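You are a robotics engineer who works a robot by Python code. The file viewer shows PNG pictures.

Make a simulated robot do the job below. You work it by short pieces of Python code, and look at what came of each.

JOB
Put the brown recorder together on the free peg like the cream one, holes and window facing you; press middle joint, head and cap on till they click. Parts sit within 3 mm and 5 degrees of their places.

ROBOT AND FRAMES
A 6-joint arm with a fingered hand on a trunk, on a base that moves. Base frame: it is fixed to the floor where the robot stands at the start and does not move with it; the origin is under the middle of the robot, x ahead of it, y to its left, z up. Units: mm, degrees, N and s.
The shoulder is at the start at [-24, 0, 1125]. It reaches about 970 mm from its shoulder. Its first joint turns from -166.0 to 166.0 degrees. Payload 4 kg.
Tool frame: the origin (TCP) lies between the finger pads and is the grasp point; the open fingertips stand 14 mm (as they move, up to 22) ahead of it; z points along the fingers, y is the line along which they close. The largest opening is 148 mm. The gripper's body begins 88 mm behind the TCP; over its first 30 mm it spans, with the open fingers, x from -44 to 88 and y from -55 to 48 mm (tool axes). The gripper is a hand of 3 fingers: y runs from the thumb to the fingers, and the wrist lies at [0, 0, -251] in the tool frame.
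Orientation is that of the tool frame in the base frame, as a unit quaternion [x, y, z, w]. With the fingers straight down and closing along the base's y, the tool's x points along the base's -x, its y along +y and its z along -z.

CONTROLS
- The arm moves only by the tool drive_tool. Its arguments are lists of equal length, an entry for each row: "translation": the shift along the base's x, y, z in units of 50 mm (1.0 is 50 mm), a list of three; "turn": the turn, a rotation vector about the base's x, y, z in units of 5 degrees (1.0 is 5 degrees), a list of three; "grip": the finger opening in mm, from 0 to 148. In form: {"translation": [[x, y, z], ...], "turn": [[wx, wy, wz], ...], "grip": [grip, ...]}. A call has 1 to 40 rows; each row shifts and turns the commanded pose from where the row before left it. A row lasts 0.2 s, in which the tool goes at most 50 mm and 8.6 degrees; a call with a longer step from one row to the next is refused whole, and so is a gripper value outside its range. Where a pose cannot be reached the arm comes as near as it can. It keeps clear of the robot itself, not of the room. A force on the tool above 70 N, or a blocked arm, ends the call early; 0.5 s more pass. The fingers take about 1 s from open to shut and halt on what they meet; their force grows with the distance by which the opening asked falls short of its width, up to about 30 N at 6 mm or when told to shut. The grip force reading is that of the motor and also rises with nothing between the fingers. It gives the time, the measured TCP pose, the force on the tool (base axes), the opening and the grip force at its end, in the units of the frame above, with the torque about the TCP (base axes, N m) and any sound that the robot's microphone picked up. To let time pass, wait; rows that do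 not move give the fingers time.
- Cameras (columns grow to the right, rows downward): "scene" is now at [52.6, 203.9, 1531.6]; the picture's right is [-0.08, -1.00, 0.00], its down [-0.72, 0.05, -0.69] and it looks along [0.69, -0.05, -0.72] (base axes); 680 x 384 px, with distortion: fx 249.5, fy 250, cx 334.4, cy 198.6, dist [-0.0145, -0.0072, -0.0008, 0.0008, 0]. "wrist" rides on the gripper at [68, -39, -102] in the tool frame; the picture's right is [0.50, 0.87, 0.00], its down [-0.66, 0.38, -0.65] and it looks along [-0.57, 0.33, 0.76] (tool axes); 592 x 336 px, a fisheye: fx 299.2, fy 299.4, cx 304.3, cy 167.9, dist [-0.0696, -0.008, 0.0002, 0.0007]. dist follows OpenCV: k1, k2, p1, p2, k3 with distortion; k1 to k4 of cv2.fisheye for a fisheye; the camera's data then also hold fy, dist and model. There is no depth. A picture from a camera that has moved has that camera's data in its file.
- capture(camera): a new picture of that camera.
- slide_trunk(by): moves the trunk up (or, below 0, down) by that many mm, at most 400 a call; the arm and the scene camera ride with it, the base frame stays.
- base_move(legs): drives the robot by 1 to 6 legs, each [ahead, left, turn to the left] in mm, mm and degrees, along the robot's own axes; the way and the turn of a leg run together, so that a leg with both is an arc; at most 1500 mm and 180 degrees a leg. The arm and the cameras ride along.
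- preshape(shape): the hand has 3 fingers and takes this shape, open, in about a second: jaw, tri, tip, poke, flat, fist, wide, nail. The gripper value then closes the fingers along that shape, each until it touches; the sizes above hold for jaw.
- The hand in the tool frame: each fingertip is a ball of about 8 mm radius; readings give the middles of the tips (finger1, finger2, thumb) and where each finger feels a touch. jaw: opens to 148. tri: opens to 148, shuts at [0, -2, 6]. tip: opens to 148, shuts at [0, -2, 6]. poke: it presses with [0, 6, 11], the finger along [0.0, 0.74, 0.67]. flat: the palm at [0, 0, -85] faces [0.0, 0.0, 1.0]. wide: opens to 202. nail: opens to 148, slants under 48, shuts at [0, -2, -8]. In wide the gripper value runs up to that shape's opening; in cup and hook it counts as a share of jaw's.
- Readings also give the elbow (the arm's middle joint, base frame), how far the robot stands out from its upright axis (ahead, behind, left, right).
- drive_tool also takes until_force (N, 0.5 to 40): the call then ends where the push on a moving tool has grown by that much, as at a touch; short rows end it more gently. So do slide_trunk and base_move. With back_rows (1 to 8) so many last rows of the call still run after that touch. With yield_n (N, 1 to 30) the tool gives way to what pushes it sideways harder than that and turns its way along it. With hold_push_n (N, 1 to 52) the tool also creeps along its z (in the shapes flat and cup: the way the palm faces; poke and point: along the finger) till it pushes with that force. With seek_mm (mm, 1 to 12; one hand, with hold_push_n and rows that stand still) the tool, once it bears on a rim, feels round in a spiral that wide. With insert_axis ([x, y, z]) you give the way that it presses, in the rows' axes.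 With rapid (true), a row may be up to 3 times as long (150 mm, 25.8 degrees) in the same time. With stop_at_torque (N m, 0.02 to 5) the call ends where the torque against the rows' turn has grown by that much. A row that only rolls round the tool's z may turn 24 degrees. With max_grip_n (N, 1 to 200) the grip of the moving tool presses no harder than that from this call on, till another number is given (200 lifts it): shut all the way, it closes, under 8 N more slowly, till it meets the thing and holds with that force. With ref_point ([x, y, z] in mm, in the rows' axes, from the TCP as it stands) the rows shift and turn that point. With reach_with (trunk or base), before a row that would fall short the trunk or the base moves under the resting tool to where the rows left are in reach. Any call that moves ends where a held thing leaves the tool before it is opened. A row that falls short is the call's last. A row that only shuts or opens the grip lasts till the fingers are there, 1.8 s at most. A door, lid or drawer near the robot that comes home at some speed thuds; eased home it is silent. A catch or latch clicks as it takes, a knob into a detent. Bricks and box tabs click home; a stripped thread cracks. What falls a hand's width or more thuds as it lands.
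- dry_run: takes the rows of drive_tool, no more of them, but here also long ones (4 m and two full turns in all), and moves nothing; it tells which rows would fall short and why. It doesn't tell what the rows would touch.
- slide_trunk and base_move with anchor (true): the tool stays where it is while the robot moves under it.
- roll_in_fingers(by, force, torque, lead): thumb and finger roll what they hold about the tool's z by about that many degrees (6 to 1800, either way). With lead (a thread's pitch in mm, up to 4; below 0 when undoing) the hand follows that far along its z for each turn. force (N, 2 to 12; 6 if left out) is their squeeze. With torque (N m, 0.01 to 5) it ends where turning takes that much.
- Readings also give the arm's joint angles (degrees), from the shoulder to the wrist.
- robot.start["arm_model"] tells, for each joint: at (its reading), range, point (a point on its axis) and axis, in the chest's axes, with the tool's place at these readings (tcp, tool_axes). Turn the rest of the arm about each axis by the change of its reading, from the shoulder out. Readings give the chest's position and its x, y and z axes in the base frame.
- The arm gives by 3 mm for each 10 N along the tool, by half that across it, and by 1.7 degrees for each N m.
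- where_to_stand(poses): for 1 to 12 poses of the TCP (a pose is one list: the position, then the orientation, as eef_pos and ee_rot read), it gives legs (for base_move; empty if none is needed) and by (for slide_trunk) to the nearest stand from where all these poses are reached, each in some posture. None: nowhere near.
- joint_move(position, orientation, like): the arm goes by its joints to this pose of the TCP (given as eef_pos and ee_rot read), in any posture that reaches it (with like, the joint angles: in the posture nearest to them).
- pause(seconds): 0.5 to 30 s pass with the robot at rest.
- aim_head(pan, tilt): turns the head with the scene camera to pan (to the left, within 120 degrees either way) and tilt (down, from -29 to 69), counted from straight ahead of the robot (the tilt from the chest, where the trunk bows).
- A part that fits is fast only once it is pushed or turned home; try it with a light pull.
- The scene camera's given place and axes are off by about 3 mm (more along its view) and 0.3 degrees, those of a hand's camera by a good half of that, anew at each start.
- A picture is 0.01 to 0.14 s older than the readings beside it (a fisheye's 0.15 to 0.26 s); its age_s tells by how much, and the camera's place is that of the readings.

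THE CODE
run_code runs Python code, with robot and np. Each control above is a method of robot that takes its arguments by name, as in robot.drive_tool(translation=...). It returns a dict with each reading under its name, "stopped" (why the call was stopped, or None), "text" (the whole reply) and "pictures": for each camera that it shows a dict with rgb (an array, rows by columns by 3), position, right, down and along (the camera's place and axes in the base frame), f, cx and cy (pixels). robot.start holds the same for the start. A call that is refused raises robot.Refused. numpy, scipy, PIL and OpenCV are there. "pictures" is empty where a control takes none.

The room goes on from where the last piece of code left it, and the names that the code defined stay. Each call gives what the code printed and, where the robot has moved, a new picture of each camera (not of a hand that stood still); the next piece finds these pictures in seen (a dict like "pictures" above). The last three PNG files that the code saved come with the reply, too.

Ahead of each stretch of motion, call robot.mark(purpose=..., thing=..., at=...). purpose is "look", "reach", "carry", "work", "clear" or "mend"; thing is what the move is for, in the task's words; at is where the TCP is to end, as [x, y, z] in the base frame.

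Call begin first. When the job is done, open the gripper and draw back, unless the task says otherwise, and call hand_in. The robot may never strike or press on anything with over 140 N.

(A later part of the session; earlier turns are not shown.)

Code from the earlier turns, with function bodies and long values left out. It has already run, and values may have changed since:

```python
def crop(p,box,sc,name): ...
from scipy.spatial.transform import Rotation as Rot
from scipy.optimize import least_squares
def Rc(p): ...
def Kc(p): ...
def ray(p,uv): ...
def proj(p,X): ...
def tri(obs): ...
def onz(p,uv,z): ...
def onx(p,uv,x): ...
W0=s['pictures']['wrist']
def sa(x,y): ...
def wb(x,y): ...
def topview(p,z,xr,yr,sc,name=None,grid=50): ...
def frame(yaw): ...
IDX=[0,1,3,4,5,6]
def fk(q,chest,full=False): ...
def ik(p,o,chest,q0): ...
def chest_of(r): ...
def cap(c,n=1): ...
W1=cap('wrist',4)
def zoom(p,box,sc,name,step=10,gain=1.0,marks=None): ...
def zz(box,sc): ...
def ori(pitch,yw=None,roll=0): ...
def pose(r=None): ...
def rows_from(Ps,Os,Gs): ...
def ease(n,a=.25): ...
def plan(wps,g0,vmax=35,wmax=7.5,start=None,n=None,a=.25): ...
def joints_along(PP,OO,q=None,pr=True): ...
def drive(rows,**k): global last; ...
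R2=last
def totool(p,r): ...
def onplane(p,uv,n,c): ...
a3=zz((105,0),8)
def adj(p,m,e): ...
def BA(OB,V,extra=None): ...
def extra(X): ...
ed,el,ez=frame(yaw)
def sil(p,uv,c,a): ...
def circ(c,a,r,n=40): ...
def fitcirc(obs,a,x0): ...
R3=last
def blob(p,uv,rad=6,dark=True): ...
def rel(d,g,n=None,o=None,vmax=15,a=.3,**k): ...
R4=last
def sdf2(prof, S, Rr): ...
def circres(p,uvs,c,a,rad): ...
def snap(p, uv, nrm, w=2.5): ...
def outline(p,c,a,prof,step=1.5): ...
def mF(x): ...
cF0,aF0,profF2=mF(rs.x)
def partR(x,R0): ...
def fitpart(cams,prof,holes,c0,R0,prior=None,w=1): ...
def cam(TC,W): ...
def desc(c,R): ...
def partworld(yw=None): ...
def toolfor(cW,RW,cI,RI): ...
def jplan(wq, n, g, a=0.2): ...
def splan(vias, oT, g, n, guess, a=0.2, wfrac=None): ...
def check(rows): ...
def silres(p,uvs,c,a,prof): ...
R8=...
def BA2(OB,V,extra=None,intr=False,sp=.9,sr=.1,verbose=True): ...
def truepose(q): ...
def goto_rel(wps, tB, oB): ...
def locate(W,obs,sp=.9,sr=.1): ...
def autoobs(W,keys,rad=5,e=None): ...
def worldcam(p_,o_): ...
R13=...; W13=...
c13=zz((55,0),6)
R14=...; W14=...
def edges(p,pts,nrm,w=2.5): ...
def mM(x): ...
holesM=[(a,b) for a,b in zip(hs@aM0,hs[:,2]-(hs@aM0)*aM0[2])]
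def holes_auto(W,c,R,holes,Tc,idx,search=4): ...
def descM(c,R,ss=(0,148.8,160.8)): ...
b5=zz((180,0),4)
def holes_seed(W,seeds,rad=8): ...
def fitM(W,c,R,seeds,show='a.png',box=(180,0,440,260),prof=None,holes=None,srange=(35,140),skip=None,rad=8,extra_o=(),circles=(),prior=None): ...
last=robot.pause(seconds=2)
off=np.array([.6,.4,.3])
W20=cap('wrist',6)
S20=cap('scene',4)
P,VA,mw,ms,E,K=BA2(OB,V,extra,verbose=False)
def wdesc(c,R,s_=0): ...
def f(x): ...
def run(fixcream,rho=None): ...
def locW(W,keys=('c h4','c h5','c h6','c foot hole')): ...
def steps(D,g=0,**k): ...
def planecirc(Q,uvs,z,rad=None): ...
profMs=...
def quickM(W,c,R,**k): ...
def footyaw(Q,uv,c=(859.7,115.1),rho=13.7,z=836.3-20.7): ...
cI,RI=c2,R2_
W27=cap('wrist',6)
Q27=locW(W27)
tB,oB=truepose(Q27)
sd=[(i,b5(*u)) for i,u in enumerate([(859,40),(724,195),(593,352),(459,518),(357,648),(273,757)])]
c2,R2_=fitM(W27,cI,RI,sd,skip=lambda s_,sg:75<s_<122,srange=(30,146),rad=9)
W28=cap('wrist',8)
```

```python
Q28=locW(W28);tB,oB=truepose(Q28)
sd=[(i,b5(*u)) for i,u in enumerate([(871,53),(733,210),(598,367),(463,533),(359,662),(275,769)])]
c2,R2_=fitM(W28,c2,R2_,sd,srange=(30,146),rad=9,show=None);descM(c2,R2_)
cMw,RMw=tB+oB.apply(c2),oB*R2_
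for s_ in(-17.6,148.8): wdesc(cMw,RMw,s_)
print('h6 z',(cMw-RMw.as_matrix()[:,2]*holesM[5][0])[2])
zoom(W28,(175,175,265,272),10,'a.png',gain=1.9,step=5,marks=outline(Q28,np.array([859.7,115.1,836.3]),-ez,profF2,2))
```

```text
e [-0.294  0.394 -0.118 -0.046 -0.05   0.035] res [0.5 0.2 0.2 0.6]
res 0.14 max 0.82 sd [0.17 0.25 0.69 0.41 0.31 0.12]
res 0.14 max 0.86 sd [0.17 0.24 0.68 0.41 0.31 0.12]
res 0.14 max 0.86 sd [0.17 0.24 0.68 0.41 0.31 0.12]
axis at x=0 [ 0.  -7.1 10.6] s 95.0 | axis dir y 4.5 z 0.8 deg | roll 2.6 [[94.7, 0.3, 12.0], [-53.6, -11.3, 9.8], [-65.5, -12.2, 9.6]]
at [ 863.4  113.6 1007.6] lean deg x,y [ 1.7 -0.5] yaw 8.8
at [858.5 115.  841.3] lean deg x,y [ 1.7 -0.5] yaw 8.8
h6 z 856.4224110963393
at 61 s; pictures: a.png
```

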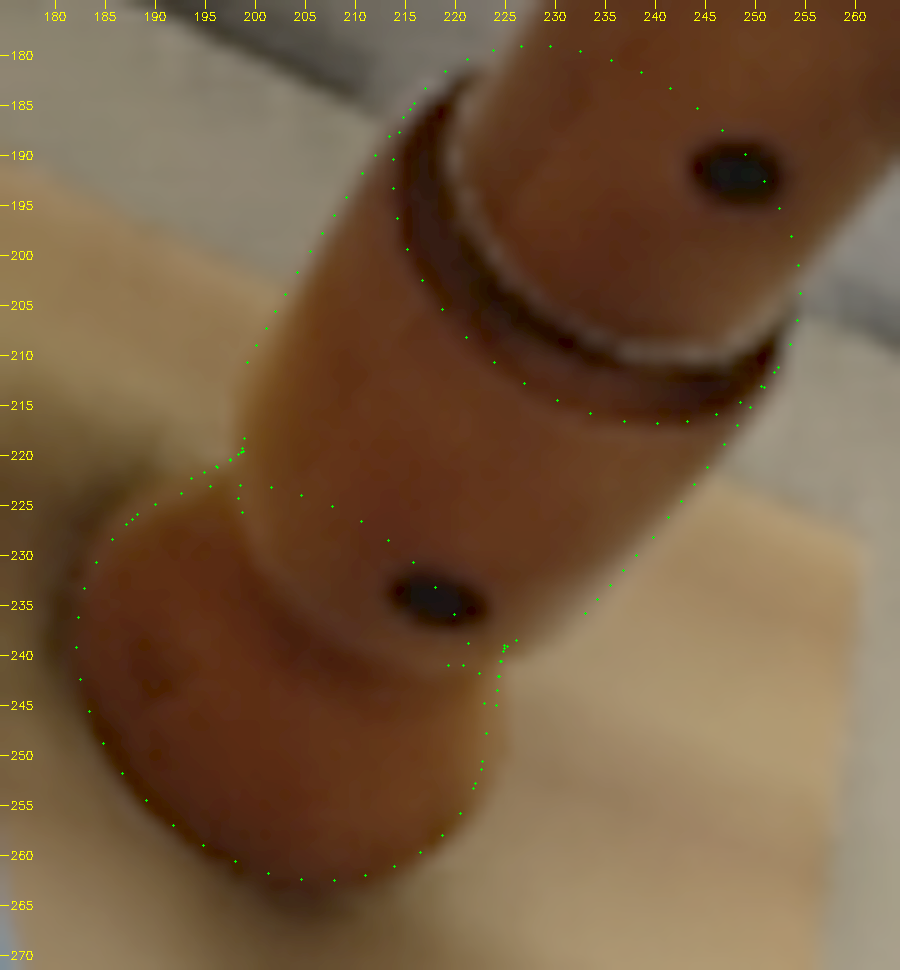

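```python
print('foot yaw',footyaw(Q28,blob(W28,(218.3,234.3),6)))
def handspheres(g):
    r=g/2+7.5;S=[]
    for az in(30,150,270):
        u=np.array([np.cos(np.radians(az)),np.sin(np.radians(az)),0])
        for rr,z,rho in((r,6,10),(r+10,0,10.5),(r+19.5,-6,11),((r+19.5+62+(r-30)*.4)/2,-22,11),(62+(r-30)*.4,-39,13),(53+(r-30)*.2,-66,12),(42,-95,13)): S.append(np.r_[u*rr+[0,0,z],rho])
    S+=[[0,0,-136,52],[0,0,-190,45],[0,0,-251,60],[75,-43.5,-112,23],[55,-32,-135,14]]
    S+=[[36*np.cos(a),36*np.sin(a),-103,16] for a in np.arange(6)*np.pi/3+np.pi/6]
    return np.array(S)
wall=lambda X:70-((X-[858.9,115,0])@ed)
def clear(PP,OO,GG,top,extraS=None,rB=15,pr=True,Q=None,skipB=False):
    out=[]
    for i,(p_,o_,g_) in enumerate(zip(PP,OO,GG)):
        S=handspheres(g_)
        X=p_+o_.apply(S[:,:3]);rho=S[:,3]
        def pole(c,top,R,X=X,rho=rho):
            h=np.maximum(np.linalg.norm(X[:,:2]-c,axis=1)-R,0);v=np.maximum(X[:,2]-top,0);return (np.hypot(h,v)-rho).min()
        row=[(wall(X)-rho).min(),pole([848,224.7],1114,16),pole([860.5,115],top,rB),(X[:,2]-rho).min()]
        if extraS is not None:
            Y=p_+o_.apply(extraS[:,:3]);row+=[(wall(Y)-extraS[:,3]).min(),pole([848,224.7],1114,16,Y,extraS[:,3]),pole([860.5,115],top,rB,Y,extraS[:,3]),(Y[:,2]-extraS[:,3]).min()]
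        out.append(row)
        if pr: print(i,p_.round(0),'g%d'%g_,np.round(row),'' if Q is None else Q[i][IDX].round(0))
    return np.array(out)
oP=ori(90,6.1,-90);topM=np.array([863,113.8,1007.6])
PP,OO,GG,Q=splan([[808,101,905],[790,103,975],[822,109,1040],topM+[0,0,14+14]-off],oP,(46,0),24,[-10,25,0,85,0,60,5],wfrac=[0,.05,.45,.86,1])
GG=np.interp(np.arange(25),[0,5,16],[46,46,0])
clear(PP,OO,GG,1008,Q=Q,rB=12);rows=rows_from(PP,OO,GG);check(rows)
```

```text
foot yaw (np.float64(9.3), np.float64(815.3))
0 [849. 105. 894.] g46 [ 64.  45.   0. 829.] [-12.  58. 121.   5. -96.  85.]
1 [847. 104. 894.] g46 [ 67.  46.   1. 830.] [-12.  58. 122.   5. -96.  85.]
2 [841. 104. 894.] g46 [ 72.  47.   4. 831.] [-12.  57. 123.   5. -96.  85.]
3 [833. 103. 895.] g46 [ 79.  51.   8. 833.] [-12.  56. 125.   5. -95.  85.]
4 [823. 102. 898.] g46 [ 88.  56.  15. 838.] [-12.  54. 128.   5. -93.  84.]
5 [813. 101. 902.] g46 [ 97.  62.  21. 846.] [-12.  51. 131.   5. -91.  83.]
6 [807. 101. 906.] g41 [102.  68.  25. 854.] [-12.  48. 133.   5. -87.  81.]
7 [802. 101. 914.] g37 [105.  73.  27. 867.] [-12.  44. 135.   5. -81.  78.]
8 [798. 101. 924.] g33 [107.  79.  29. 886.] [-12.  38. 137.   4. -71.  73.]
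9 [795. 102. 936.] g29 [110.  85.  30. 904.] [-12.  32. 137.   4. -60.  68.]
10 [792. 102. 950.] g25 [110.  91.  30. 923.] [-12.  26. 137.   3. -47.  61.]
11 [791. 102. 963.] g20 [110.  96.  29. 940.] [-11.  21. 135.   3. -34.  55.]
12 [790. 103. 974.] g16 [109.  93.  29. 952.] [-11.  17. 132.   2. -23.  50.]
13 [791. 104. 986.] g12 [108.  87.  28. 965.] [-11.  15. 128.   2. -12.  45.]
14 [794. 104. 999.] g8 [105.  78.  28. 979.] [-11.  14. 123.   1.  -0.  39.]
15 [ 799.  105. 1013.] g4 [ 97.  70.  28. 994.] [-11.  13. 118.   1.  11.  33.]
16 [ 805.  106. 1025.] g0 [  89.   62.   29. 1007.] [-11.  14. 111.   0.  22.  28.]
17 [ 812.  107. 1034.] g0 [  80.   54.   28. 1016.] [-11.  17. 104.  -0.  33.  23.]
18 [ 819.  109. 1039.] g0 [  72.   48.   26. 1022.] [-11.  19.  97.  -0.  42.  18.]
19 [ 827.  110. 1040.] g0 [  63.   44.   22. 1023.] [-11.  23.  90.  -1.  50.  15.]
20 [ 837.  111. 1040.] g0 [  50.   41.   17. 1023.] [-11.  27.  83.  -1.  57.  11.]
21 [ 847.  112. 1039.] g0 [  35.   40.   15. 1022.] [-11.  30.  77.  -1.  62.   9.]
22 [ 855.  113. 1037.] g0 [  20.   34.   13. 1021.] [-11.  33.  73.  -1.  66.   7.]
23 [ 860.  113. 1036.] g0 [  11.   30.   12. 1020.] [-11.  34.  70.  -2.  68.   6.]
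24 [ 862.  113. 1035.] g0 [   7.   29.   11. 1019.] [-11.  35.  69.  -2.  69.   5.]
24 rows; max turn 8.4 max step 14.3
every row is in reach
fingertips at the last pose, as now bent (base frame): [[876.0, 141.0, 1033.0], [880.0, 89.0, 1032.0], [832.0, 110.0, 1032.0]]
at 61 s; pictures: scene, wrist
```

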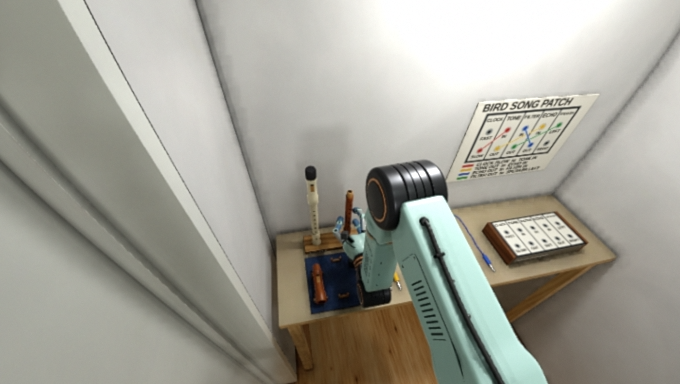

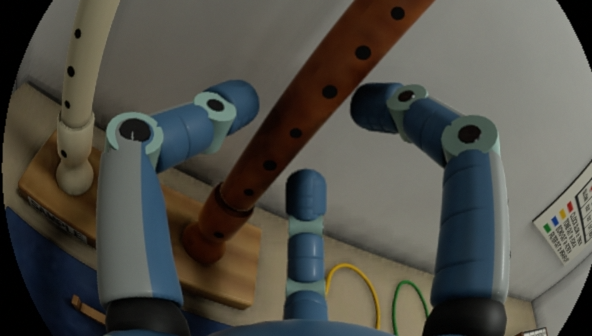

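```python
zoom(S20,(435,85,610,195),6,'a.png');zoom(W20,(480,50,592,225),5,'b.png',gain=1.2)
```

```text
at 61 s; pictures: a.png, b.png
```

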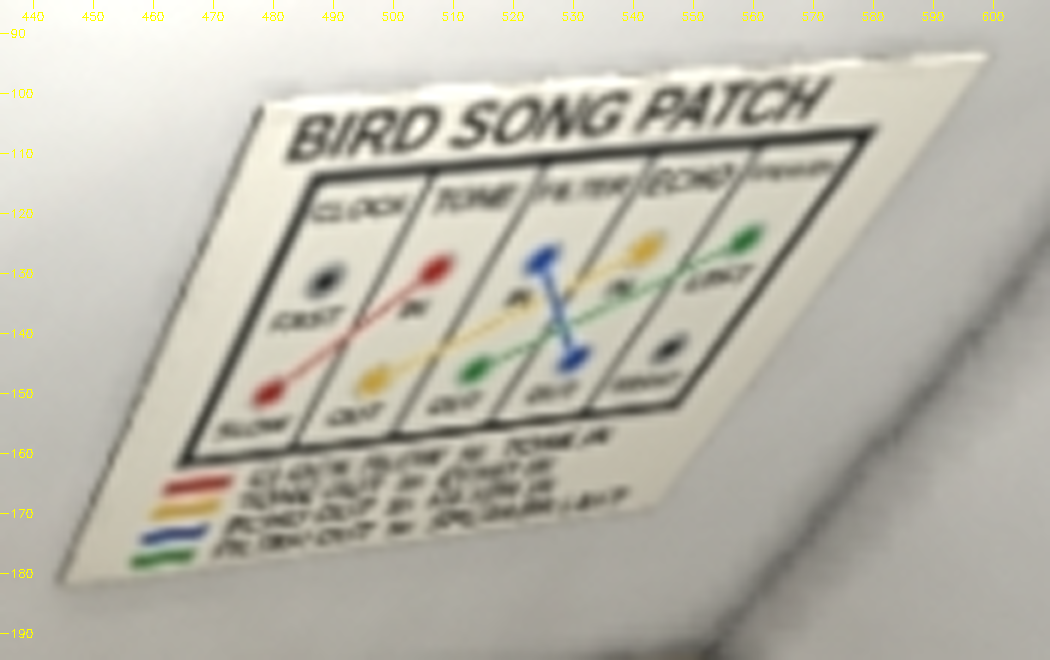

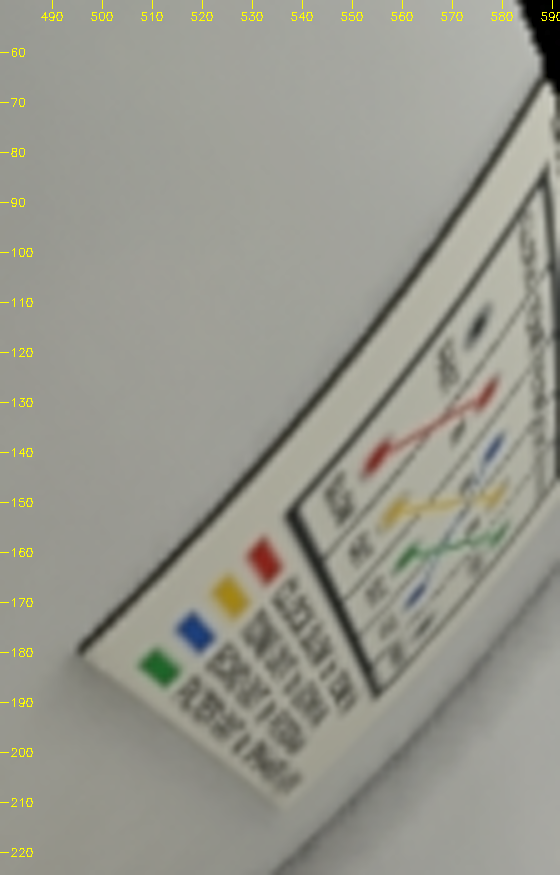

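```python
sA=zz((435,85),6);wB=zz((480,50),5);Sq=adj(S20,ms,np.zeros(6))
for a,b in(((60,583),(82,654)),((268,393),(377,458)),((325,281),(477,325)),((196,487),(264,560)),((162,558),(159,667))):
    X,e=tri([(Sq,sA(*a)),(VA['W20'],wB(*b))]);print(X.round(0),'behind peg',((X-[858.9,115,0])@ed).round(1),e)
print([ (r_['stands out'][0]+279.5,np.round(r_['eef_pos'][0]+Rot.from_quat(r_['ee_rot']).apply([0,0,-251])[0]),np.round(r_['eef_pos'][0]+Rot.from_quat(r_['ee_rot']).apply([75,-43.5,-112])[0])) for r_ in (R2,R3,R4,R14,R13,R8)])
```

```text
[ 971. -252.  924.] behind peg 72.9 [array([0. , 0.1]), array([-0. , -0.2])]
[ 977. -330. 1054.] behind peg 70.1 [array([0., 0.]), array([-0. , -0.1])]
[ 977. -330. 1124.] behind peg 70.2 [array([-0.1, -0.1]), array([0. , 0.2])]
[ 975. -312.  992.] behind peg 70.4 [array([-0.1, -0.2]), array([0.1, 0.5])]
[ 976. -313.  937.] behind peg 71.3 [array([-0.1, -0.2]), array([0. , 0.4])]
[(786.5, np.float64(720.0), np.float64(765.0)), (804.5, np.float64(752.0), np.float64(750.0)), (806.5, np.float64(754.0), np.float64(752.0)), (776.5, np.float64(687.0), np.float64(758.0)), (816.5, np.float64(683.0), np.float64(772.0)), (877.5, np.float64(712.0), np.float64(816.0))]
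at 61 s; pictures: none, as the robot has not moved
```

```python
oP=ori(88.5,6.1,-90)
PP,OO,GG,Q=splan([[808,101,905],[792,103,975],[822,109,1038],topM+[0,0,14+12]-off],oP,(46,0),24,[-10,25,0,85,0,60,5],wfrac=[0,.05,.45,.86,1])
GG=np.interp(np.arange(25),[0,5,16],[46,46,0])
print(clear(PP,OO,GG,1008,rB=12,pr=False).min(0));rows=rows_from(PP,OO,GG)
if check(rows):
    robot.mark(purpose="reach",thing="middle joint",at=[862,114,1022])
    drive(rows,max_grip_n=20);W29=cap('wrist',6);S29=cap('scene',4);R29=last
    q=adj(W29,mw,np.zeros(6))
    zoom(W29,(200,0,420,200),5,'a.png',gain=1.5,marks=outline(q,cMw,-RMw.as_matrix()[:,2],profMs,3));zoom(S29,(290,130,390,260),7,'b.png')
```

```text
[ 13.26   28.33    0.41  829.429]
24 rows; max turn 8.4 max step 14.2
every row is in reach
fingertips at the last pose, as now bent (base frame): [[876.0, 141.0, 1031.0], [881.0, 89.0, 1030.0], [832.0, 110.0, 1029.0]]
{'stopped': None, 'eef_pos': [864.1, 114.8, 1033.9], 'ee_rot': [0.666, 0.745, 0.011, 0.009], 'wrist_force': [-0.1, -0.6, -0.5], 'torque': [0.03, 0.0, 0.02], 'gripper_width': 0.0, 'gripper_force': 20.2, 'fingertips': [[5.6, 2.8, 6.1], [-5.3, 2.7, 6.3], [-0.7, -6.1, 5.5]], 'joint angles': [-11.3, 34.0, 0.0, 70.8, -1.7, 66.2, 5.3]}
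["joints allow a turn about the tool's z of: [160.0, -170.0]"]
at 66 s; pictures: scene, wrist, a.png, b.png
```

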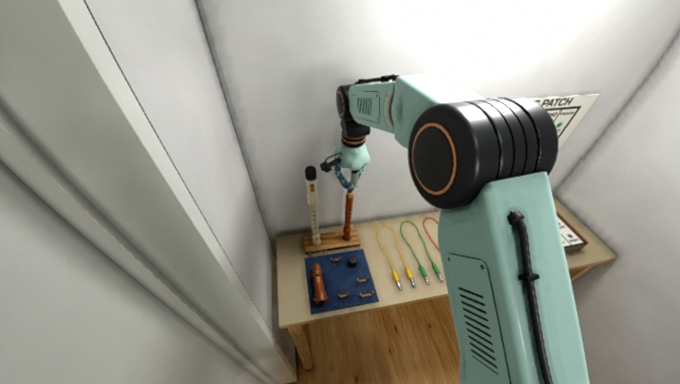

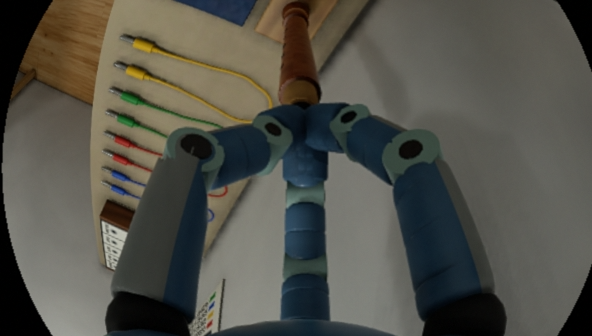

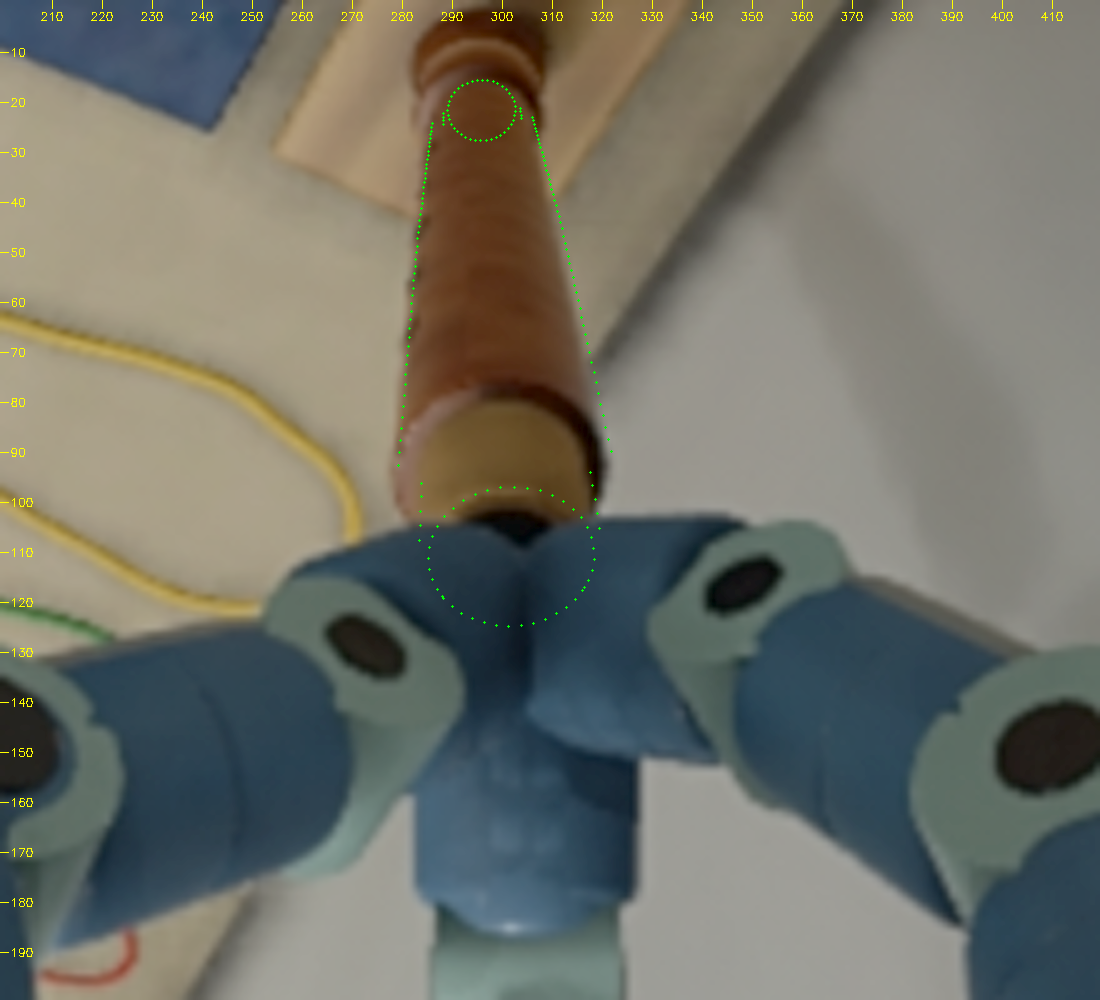

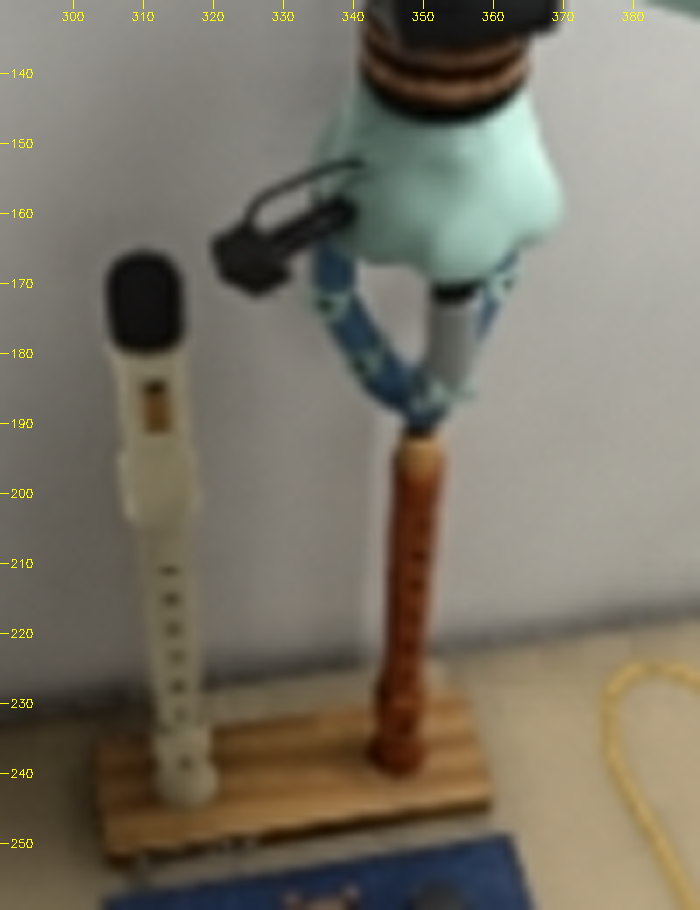

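```python
z5=zz((200,0),5)
Q29=locate(W29,[('mat BR',z5(213,132)),('stand FR top',z5(273,152))]);tB,oB=truepose(Q29)
print('TCP',tB)
print('shoulder circle',planecirc(Q29,[z5(*u) for u in[(393,490),(402,440),(440,402),(500,383),(560,398),(597,435),(607,480)]],990),'tenon base',planecirc(Q29,[z5(*u) for u in[(418,470),(440,425),(500,402),(560,415),(585,455)]],990),'bore',planecirc(Q29,[z5(*u) for u in[(470,520),(505,510),(548,520)]],1007.6,6))
print('tripod',tB+oB.apply([0,0,14]))
```

```text
e [ 0.047  0.109  0.014 -0.005 -0.004 -0.002] res [0.2 0.2]
TCP [ 863.7    114.553 1035.783]
shoulder circle (array([862.92, 112.95,  11.84]), np.float64(0.19)) tenon base (array([862.95, 113.52,   9.41]), np.float64(0.3)) bore (array([863.42, 113.37,   8.  ]), np.float64(0.13))
tripod [ 864.089  114.632 1021.789]
at 66 s; pictures: none, as the robot has not moved
```

```python
robot.mark(purpose="work",thing="middle joint",at=[860,114.5,1016])
steps([[0,0,0],[-.6,-.8,-5],[-1.2,-1.4,-10],[-1.4,-1.4,-14],[-2.6,-.9,-17],[-3.8,-.3,-20],[-4.5,.2,-23],[-4.5,.2,-26],[-4.5,.2,-29],[-4.5,.2,-32],[-4.5,.2,-35]],until_force=28)
print(last['text'])
W30=cap('wrist',6);R30=last
zoom(W30,(200,0,420,200),5,'a.png',gain=1.5)
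```

```text
{'stopped': "stopped in row 10: the force on the tool changed by as much as was asked; the commanded pose now lies on the row's line, as far along as the tool got", 'eef_pos': [858.8, 113.4, 1018.9], 'ee_rot': [0.667, 0.745, 0.011, 0.01], 'wrist_force': [0.2, 0.0, 3.8], 'torque': [-0.01, -0.03, -0.01], 'gripper_width': 0.0, 'gripper_force': 19.8, 'fingertips': [[5.6, 2.8, 6.1], [-5.3, 2.7, 6.3], [0.5, -5.1, 4.6]], 'joint angles': [-11.4, 34.2, 0.0, 73.2, -1.8, 63.6, 5.5]}
["joints allow a turn about the tool's z of: [160.0, -170.0]", 'heard: snap', "stopped in row 10: the force on the tool changed by as much as was asked; the commanded pose now lies on the row's line, as far along as the tool got"]
time: 68.4
eef_pos: [858.8, 113.4, 1018.9]
ee_rot: [0.667, 0.745, 0.011, 0.01]
wrist_force: [0.2, 0.0, 3.8]
torque: [-0.01, -0.03, -0.01]
gripper_width: 0.0
gripper_force: 19.8
shape: jaw
fingertips: [[5.6, 2.8, 6.1], [-5.3, 2.7, 6.3], [0.5, -5.1, 4.6]]
joint angles: [-11.4, 34.2, 0.0, 73.2, -1.8, 63.6, 5.5]
elbow: [530.2, 46.9, 1382.5]
joints allow a turn about the tool's z of: [160.0, -170.0]
trunk travel left (down, up): [-275.0, 42.0]
robot x, y, heading: [279.5, -0.7, -0.3]
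stands out: [625.0, 278.0, 340.0, 260.0]
chest position: [225.8, -0.5, 1129.6]
chest axes: [[0.9913, -0.0031, -0.1319], [0.0032, 1.0, 0.0001], [0.1319, -0.0005, 0.9913]]
head pan, tilt: [-4.3, 46.0]
heard: snap
stopped in row 10: the force on the tool changed by as much as was asked; the commanded pose now lies on the row's line, as far along as the tool got
at 68 s; pictures: scene, wrist, a.png
```

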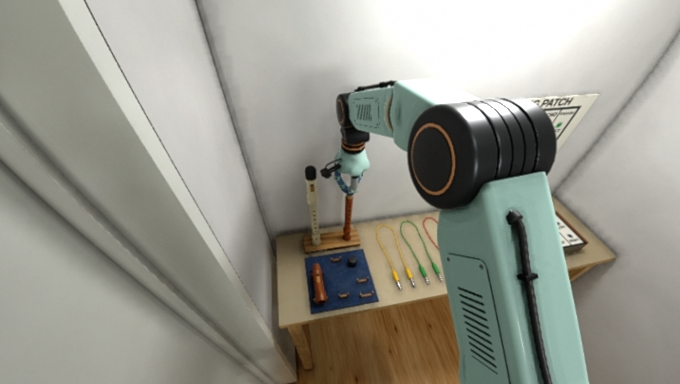

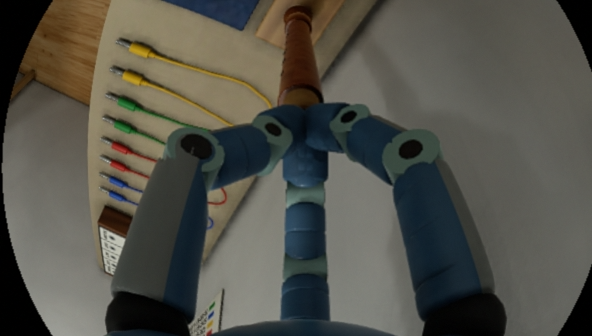

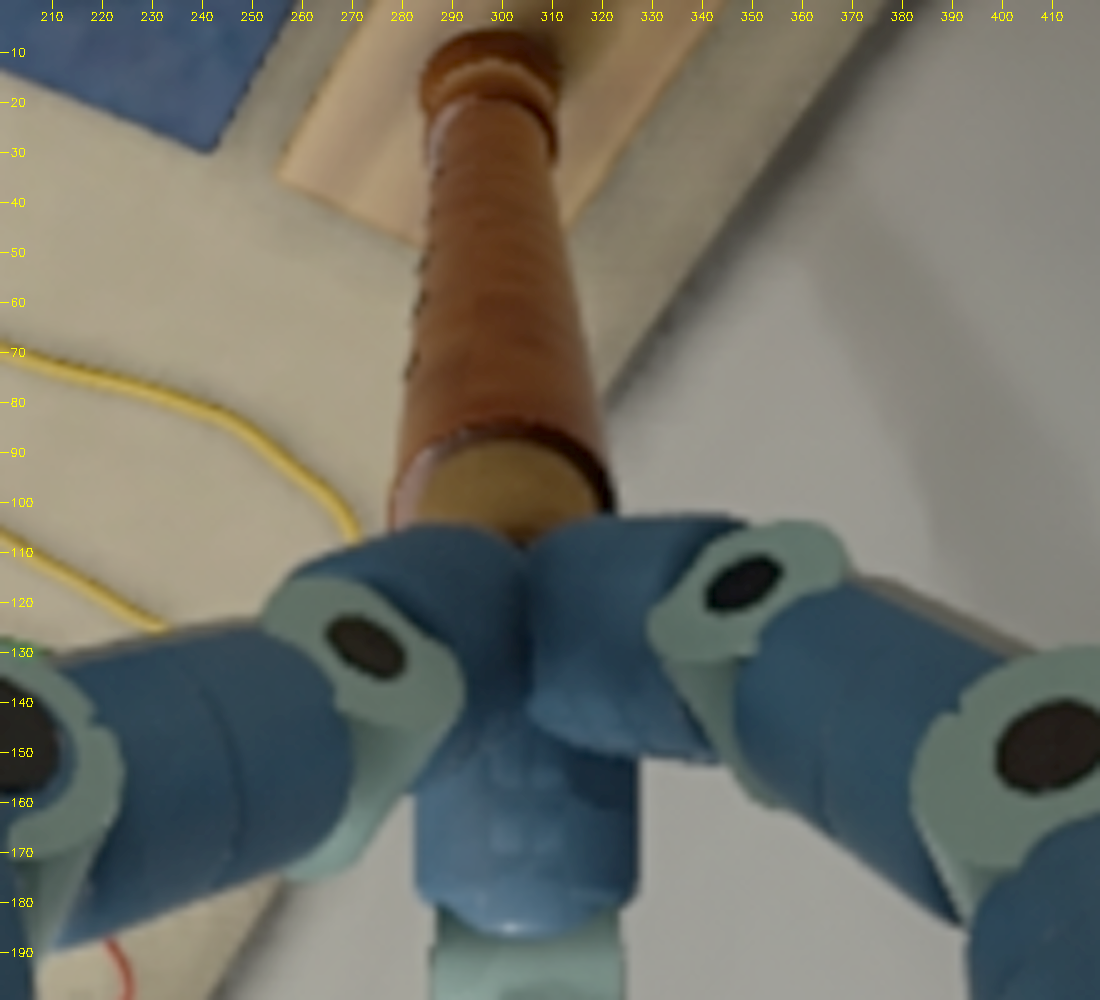

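```python
zoom(W14,(90,0,230,140),7,'a.png',gain=1.7)
zoom(W1,(335,0,410,70),13,'b.png',gain=1.4,step=5)
zoom(W0,(250,115,305,190),13,'c.png',gain=1.4,step=5)
```

```text
at 68 s; pictures: a.png, b.png, c.png
```

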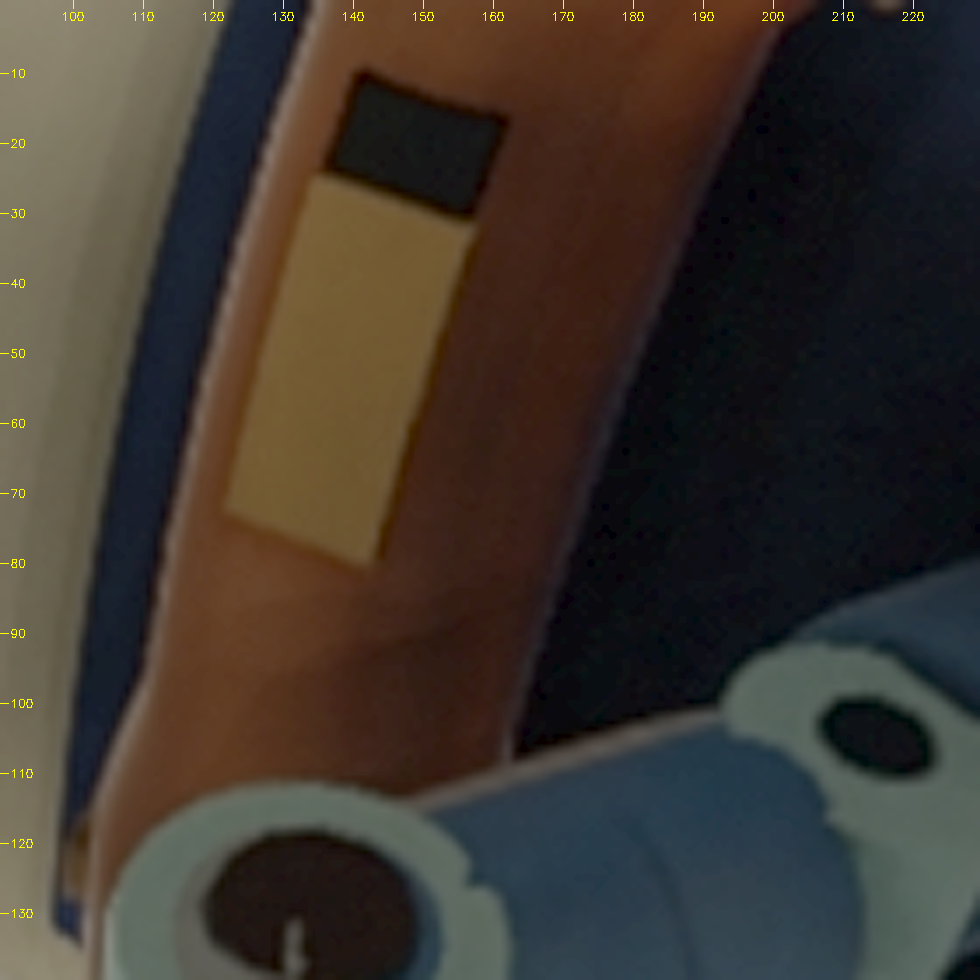

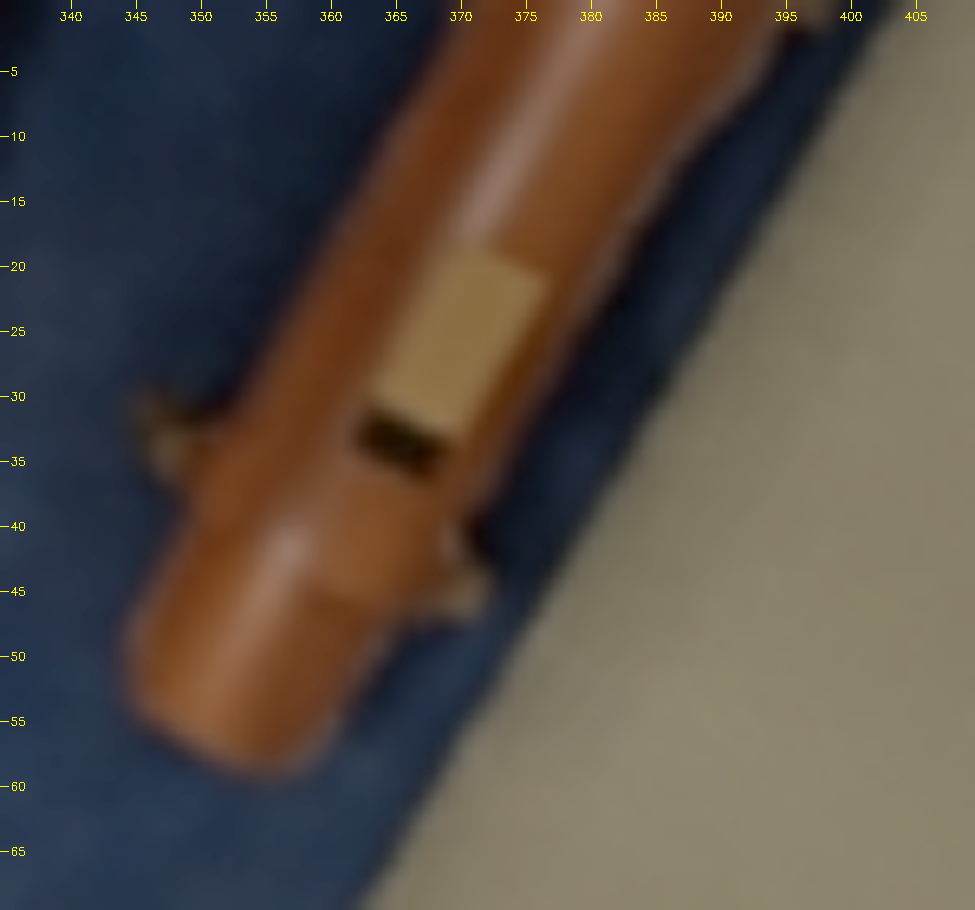

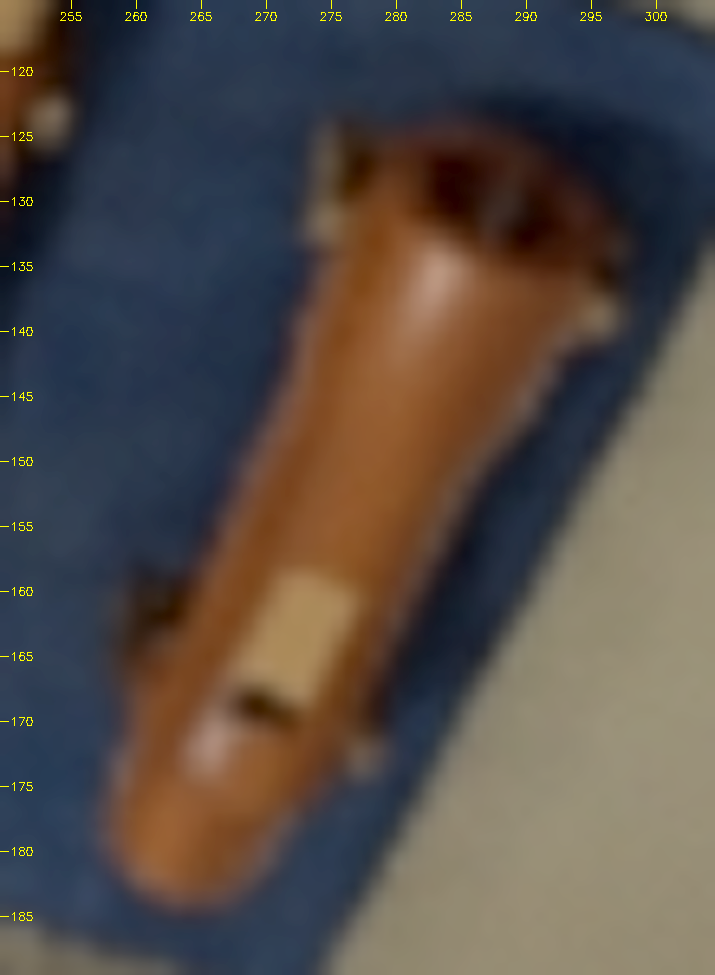

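```python
y14=zz((90,0),7);y1=zz((335,0),13);y0=zz((250,115),13)
WC={'blk far L':[('W14',y14(357,70)),('W13',c13(449,314))],'blk far R':[('W14',y14(510,117)),('W13',c13(495,363))],
'tan near L':[('W14',y14(223,512)),('W13',c13(307,493)),('W1',y1(546,277))],'tan near R':[('W14',y14(373,570)),('W13',c13(359,550)),('W1',y1(462,243))],
'tan far L':[('W14',y14(313,173)),('W13',c13(413,352))],'tan far R':[('W14',y14(475,226)),('W13',c13(468,403))]}
WP={}
for k,o_ in WC.items():
    X,e=tri([(VA[v],u) for v,u in o_]);WP[k]=X;print(k,X.round(1),e)
cH=np.array([706.3,223.3,788.6]);dH=ed.copy()
SH={'W13':(c13,[(672,26),(640,42),(590,95),(525,172),(500,163),(462,205),(455,240),(400,305),(330,395),(265,490),(215,570),(172,620),(130,690),(92,770),(778,125),(770,180),(720,235),(665,295),(672,312),(640,350),(605,375),(550,450),(480,540),(420,620),(380,668),(265,860)]),
'W14':(y14,[(305,30),(265,170),(220,330),(180,510),(150,670),(110,770),(92,850),(780,45),(735,130),(680,260),(620,410),(565,570),(520,720)]),
'W1':(y1,[(440,40),(380,140),(310,265),(240,385),(195,480),(185,525),(145,590),(125,660),(790,40),(745,100),(680,175),(610,285),(540,410),(480,510),(400,635),(360,700),(320,760)]),
'W0':(y0,[(325,260),(300,350),(260,440),(205,560),(130,740),(105,820),(565,345),(520,420),(460,510),(405,630),(295,830),(255,890)])}
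for v,(z_,L) in SH.items(): print(v,[tuple(np.round(sil(VA[v],z_(*u),cH,dH),1).tolist()) for u in L])
```

```text
blk far L [709.8 227.2 804.8] [array([0. , 0.4]), array([ 0.1, -0.2])]
blk far R [708.5 220.  798.2] [array([0. , 0.1]), array([ 0., -0.])]
tan near L [681.8 225.9 802.4] [array([ 0.6, -0. ]), array([0.1, 0.4]), array([0.3, 0.2])]
tan near R [683.6 215.4 803.4] [array([-0.7,  0.2]), array([ 0.2, -0.2]), array([-0.1, -0.1])]
tan far L [703.7 227.4 804.4] [array([0.1, 0.2]), array([ 0. , -0.1])]
tan far R [704.7 217.5 803.4] [array([-0.2, -0.3]), array([0. , 0.2])]
W13 [(41.6, 11.4), (37.9, 12.9), (29.7, 13.0), (18.3, 12.6), (17.2, 16.0), (10.7, 16.3), (7.1, 14.0), (-3.0, 14.4), (-17.0, 14.8), (-31.7, 14.7), (-44.3, 14.6), (-53.6, 16.3), (-65.5, 16.6), (-79.2, 16.0), (41.5, -7.8), (36.3, -12.0), (27.8, -12.2), (18.4, -12.2), (17.5, -14.4), (11.7, -14.5), (6.7, -13.2), (-4.5, -14.0), (-18.7, -14.0), (-31.8, -14.0), (-40.4, -13.3), (-73.3, -14.5)]
W14 [(1.6, 14.2), (-7.2, 13.9), (-17.7, 14.0), (-30.3, 13.9), (-42.5, 14.0), (-50.6, 16.0), (-57.5, 16.7), (6.7, -13.4), (1.0, -13.1), (-7.6, -13.0), (-18.0, -12.9), (-29.7, -12.9), (-41.5, -13.0)]
W1 [(-41.7, -13.6), (-28.0, -13.9), (-11.2, -13.9), (5.0, -14.2), (17.3, -13.5), (22.5, -12.1), (31.5, -12.5), (40.0, -10.8), (-61.8, 18.1), (-52.9, 17.2), (-41.4, 15.3), (-26.1, 14.7), (-9.3, 15.0), (4.4, 14.8), (21.8, 14.0), (30.8, 13.8), (39.3, 13.2)]
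W0 [(-60.8, -15.7), (-46.3, -13.7), (-30.4, -13.5), (-8.0, -13.5), (27.4, -12.6), (43.5, -11.1), (-65.3, 16.7), (-51.7, 16.0), (-34.4, 14.5), (-12.3, 15.2), (29.0, 14.2), (42.9, 12.9)]
at 68 s; pictures: none, as the robot has not moved
```

```python
SH2={v:[z_(*u) for u in L] for v,(z_,L) in SH.items()}
SH2['W13']+=[c13(*u) for u in[(95,820),(130,880),(200,912),(240,895),(725,70)]]
SH2['W2']=[a3(*u) for u in[(78,40),(68,100),(100,148),(180,167),(280,160),(340,115)]]
SH2['W0']+=[y0(*u) for u in[(125,880),(190,912)]];SH2['W1']+=[y1(*u) for u in[(135,715),(200,760),(265,782)]]
end0=[y0(*u) for u in[(385,150),(450,122),(530,145),(600,200),(618,250),(570,278),(490,255),(410,205)]]
def mH(x):
    a=-(Rot.from_euler('zy',x[3:5],degrees=True).apply([1,0,0]))
    pr=np.array([(0,x[5]-3),(5,x[5]),(24.3,x[5]),(24.6,x[6]),(31,x[6]),(35.5,x[7]),(x[10],x[7]),(x[10]+9,x[8]),(x[11]-14,x[8]+.1),(x[11],x[9])]);return x[:3],a,pr
def f(x):
    c,a,pr=mH(x);return np.concatenate([silres(VA[v],u,c,a,pr)*(1 if v in('W13','W14','W2') else .5) for v,u in SH2.items()]+[circres(VA['W0'],end0,c+a*x[11],a,x[9])*.5,[x[4]]])
x0=np.r_[cH+42.3*dH+.6*el,6.1,0,12.5,15.3,13.8,16.2,15.3,85,124]
rs=least_squares(f,x0,loss='soft_l1',f_scale=.3,jac=lambda x:np.array([(f(x+d)-f(x-d))/.1 for d in np.eye(12)*.05]).T);print(rs.x,np.abs(rs.fun).mean())
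cH0,aH0,profH=mH(rs.x);lH=np.cross(ez,-aH0)
for k in WP: w=WP[k]-cH0;print(k,'s %.1f lat %.1f up %.1f'%(w@aH0,w@lH,w[2]))
w=P['window']-cH0;print('window s %.1f lat %.1f up %.1f'%(w@aH0,w@lH,w[2]))
zoom(W13,(55,0,205,160),6,'b.png',gain=1.5,marks=outline(VA['W13'],cH0,aH0,profH,2))
```

```text
[748.124 227.923 790.313   5.683  -1.334  12.871  15.187  13.828  15.937  15.299  86.697 121.897] 0.316402242081045
blk far L s 37.8 lat 3.1 up 14.5
blk far R s 40.1 lat -3.9 up 7.9
tan near L s 65.9 lat 4.5 up 12.1
tan near R s 65.1 lat -6.1 up 13.1
tan far L s 44.0 lat 3.9 up 14.1
tan far R s 43.9 lat -6.0 up 13.1
window s 41.5 lat -0.8 up 12.4
at 68 s; pictures: b.png
```

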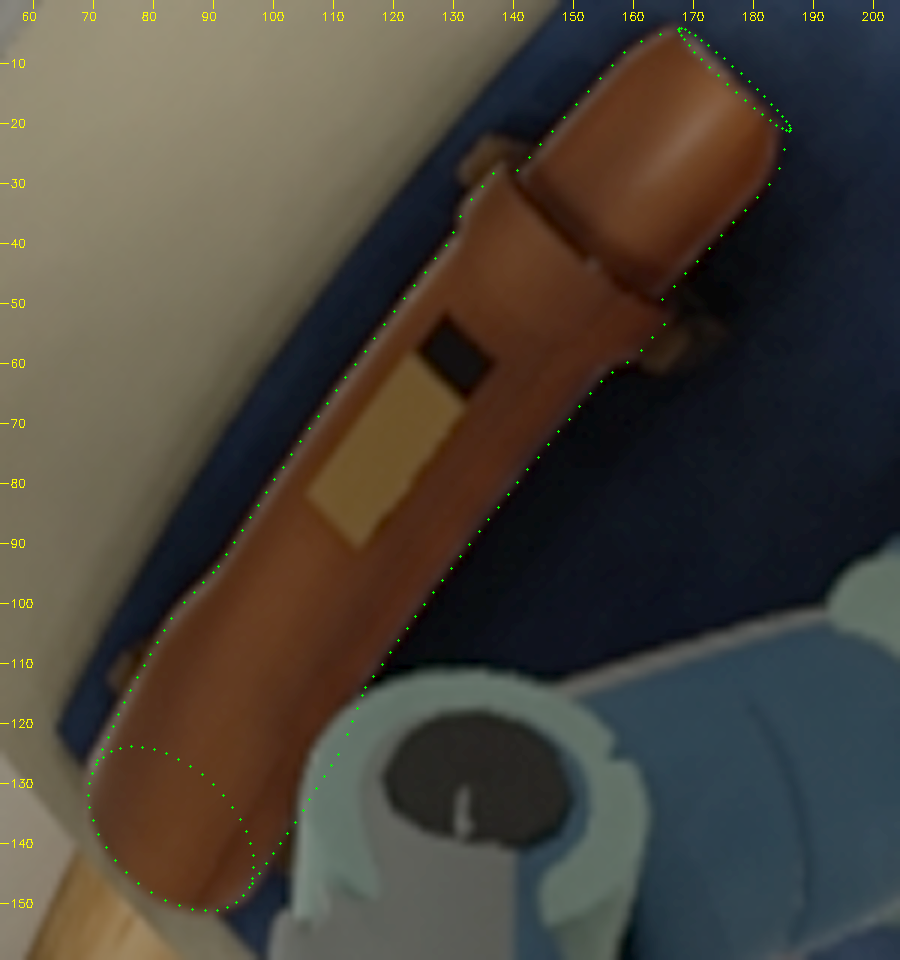

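```python
for k,o_ in {'far R':[('W13',c13(660,352)),('W1',y1(168,458))],'far L':[('W13',c13(478,166)),('W1',y1(455,600)),('W0',y0(365,755))],'near L':[('W0',y0(597,317)),('W13',c13(127,675)),('W14',y14(78,872))]}.items():
    X,e=tri([(VA[v],u) for v,u in o_]);w=X-cH0;print(k,X.round(1),'s %.1f lat %.1f'%(w@aH0,w@lH),e)
X=onz(VA['W0'],y0(325,222),788.6);w=X-cH0;print('near R s %.1f lat %.1f'%(w@aH0,w@lH))
axH=cH0+aH0*66;axH[2]=788.8;oH=ori(90,5.9);gH=axH-9*lH+6.3*ez;print(gH)
t,o=pose()
PP,OO,GG,Q=splan([t+[-3,0,18],[800,135,1030],[720,185,930],gH+[0,0,50]-off,gH+[0,0,22]-off],oH,(0,54),20,[-28,42,0,105,-9,22,120],wfrac=[0,0,.2,.72,.98,1])
GG=np.interp(np.arange(21),[0,4,14],[0,0,54])
c_=clear(PP,OO,GG,1004,rB=12,Q=Q);rows=rows_from(PP,OO,GG);check(rows)
```

```text
far R [723.  206.7 793. ] s 27.0 lat -18.7 [array([0.5, 0.4]), array([0.3, 0.1])]
far L [719.1 243.4 788.9] s 27.4 lat 18.3 [array([ 1.1, -0.4]), array([ 0.7, -0.4]), array([-0.2,  0.2])]
near L [636.6 235.6 788.5] s 110.3 lat 18.7 [array([0.2, 0.1]), array([-0.2, -0.1]), array([0.9, 0.2])]
near R s 110.0 lat -18.9
[683.358 212.433 795.1  ]
0 [ 859.  113. 1019.] g0 [  18.   24.   -1. 1003.] [-11.  34.  73.  -2.  63.   6.]
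1 [ 859.  113. 1024.] g0 [  20.   27.    4. 1008.] [-11.  34.  74.  -2.  63.   6.]
2 [ 857.  113. 1035.] g0 [  25.   34.   15. 1019.] [-11.  32.  74.  -2.  63.   6.]
3 [ 851.  114. 1037.] g0 [  30.   37.   17. 1020.] [-12.  31.  75.  -2.  63.   7.]
4 [ 833.  121. 1035.] g0 [  48.   30.   18. 1019.] [-13.  29.  80.  -2.  61.  13.]
5 [ 809.  131. 1032.] g5 [  69.   23.   32. 1015.] [-14.  26.  86.  -3.  57.  23.]
6 [ 793.  139. 1027.] g10 [  80.   22.   45. 1011.] [-16.  24.  91.  -3.  55.  32.]
7 [ 779.  146. 1018.] g16 [  89.   23.   57. 1001.] [-17.  22.  95.  -4.  52.  41.]
8 [ 766.  154. 1005.] g21 [ 96.  26.  63. 988.] [-18.  22.  98.  -4.  49.  50.]
9 [754. 162. 988.] g27 [104.  30.  69. 971.] [-19.  22. 101.  -5.  46.  59.]
10 [742. 169. 970.] g32 [111.  36.  70. 953.] [-20.  23. 103.  -5.  42.  68.]
11 [732. 177. 952.] g37 [119.  42.  75. 935.] [-22.  24. 105.  -6.  40.  76.]
12 [722. 184. 934.] g43 [127.  48.  81. 917.] [-23.  25. 107.  -6.  37.  84.]
13 [712. 190. 917.] g48 [135.  56.  88. 900.] [-24.  27. 109.  -6.  35.  92.]
14 [702. 198. 900.] g54 [139.  64.  97. 882.] [-25.  28. 110.  -7.  32.  99.]
15 [692. 205. 882.] g54 [142.  69. 106. 864.] [-26.  30. 111.  -7.  30. 106.]
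16 [685. 210. 863.] g54 [143.  70. 113. 846.] [-26.  32. 111.  -7.  28. 111.]
17 [683. 212. 845.] g54 [141.  68. 115. 828.] [-27.  34. 111.  -8.  27. 115.]
18 [683. 212. 831.] g54 [139.  66. 114. 814.] [-27.  36. 110.  -8.  26. 116.]
19 [683. 212. 821.] g54 [137.  64. 114. 805.] [-26.  38. 109.  -8.  26. 117.]
20 [683. 212. 817.] g54 [137.  64. 114. 801.] [-26.  38. 109.  -8.  26. 117.]
20 rows; max turn 8.0 max step 25.3
every row is in reach
fingertips at the last pose, as now bent (base frame): [[688.0, 210.0, 809.0], [678.0, 209.0, 809.0], [682.0, 218.0, 810.0]]
at 68 s; pictures: scene, wrist
```

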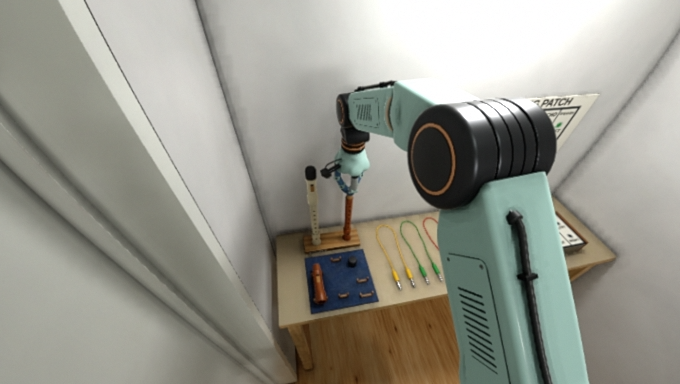

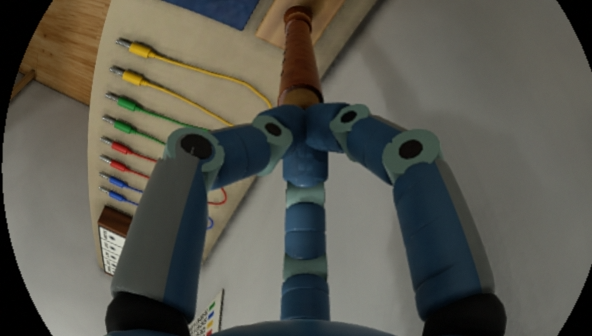

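```python
axH=cH0+aH0*67;axH[2]=788.8;gH=axH-9*lH+6.3*ez
PP,OO,GG,Q=splan([t+[-3,0,18],[792,122,1030],[712,180,930],gH+[0,0,50]-off,gH+[0,0,22]-off],oH,(0,54),20,[-28,42,0,105,-9,22,120],wfrac=[0,0,.2,.72,.98,1])
GG=np.interp(np.arange(21),[0,4,13],[0,0,54])
print(clear(PP,OO,GG,1004,rB=12,pr=False)[2:].min(0));rows=rows_from(PP,OO,GG)
if check(rows):
    robot.mark(purpose="reach",thing="head",at=gH.round(1).tolist())
    drive(rows);W31=cap('wrist',6);S31=cap('scene',6);R31=last
    q=adj(W31,mw,np.zeros(6))
    zoom(W31,(200,0,440,220),4.5,'a.png',gain=1.6,step=20,marks=outline(q,cH0,aH0,profH,3));zoom(S31,(290,150,390,260),7,'b.png')
```

```text
[ 24.629  34.252  14.841 800.8  ]
20 rows; max turn 8.0 max step 25.9
every row is in reach
fingertips at the last pose, as now bent (base frame): [[687.0, 210.0, 809.0], [677.0, 208.0, 809.0], [681.0, 218.0, 810.0]]
{'stopped': None, 'eef_pos': [682.2, 210.7, 817.0], 'ee_rot': [0.999, 0.051, 0.001, -0.002], 'wrist_force': [0.1, 0.3, -0.4], 'torque': [-0.01, 0.02, 0.04], 'gripper_width': 53.8, 'gripper_force': 0.1, 'fingertips': [[29.6, 16.8, 6.0], [-30.2, 18.4, 6.2], [0.3, -35.1, 6.3]], 'joint angles': [-26.4, 38.3, 0.0, 109.4, -7.5, 25.4, 116.9]}
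["joints allow a turn about the tool's z of: [50.0, -290.0]"]
at 73 s; pictures: scene, wrist, a.png, b.png
```

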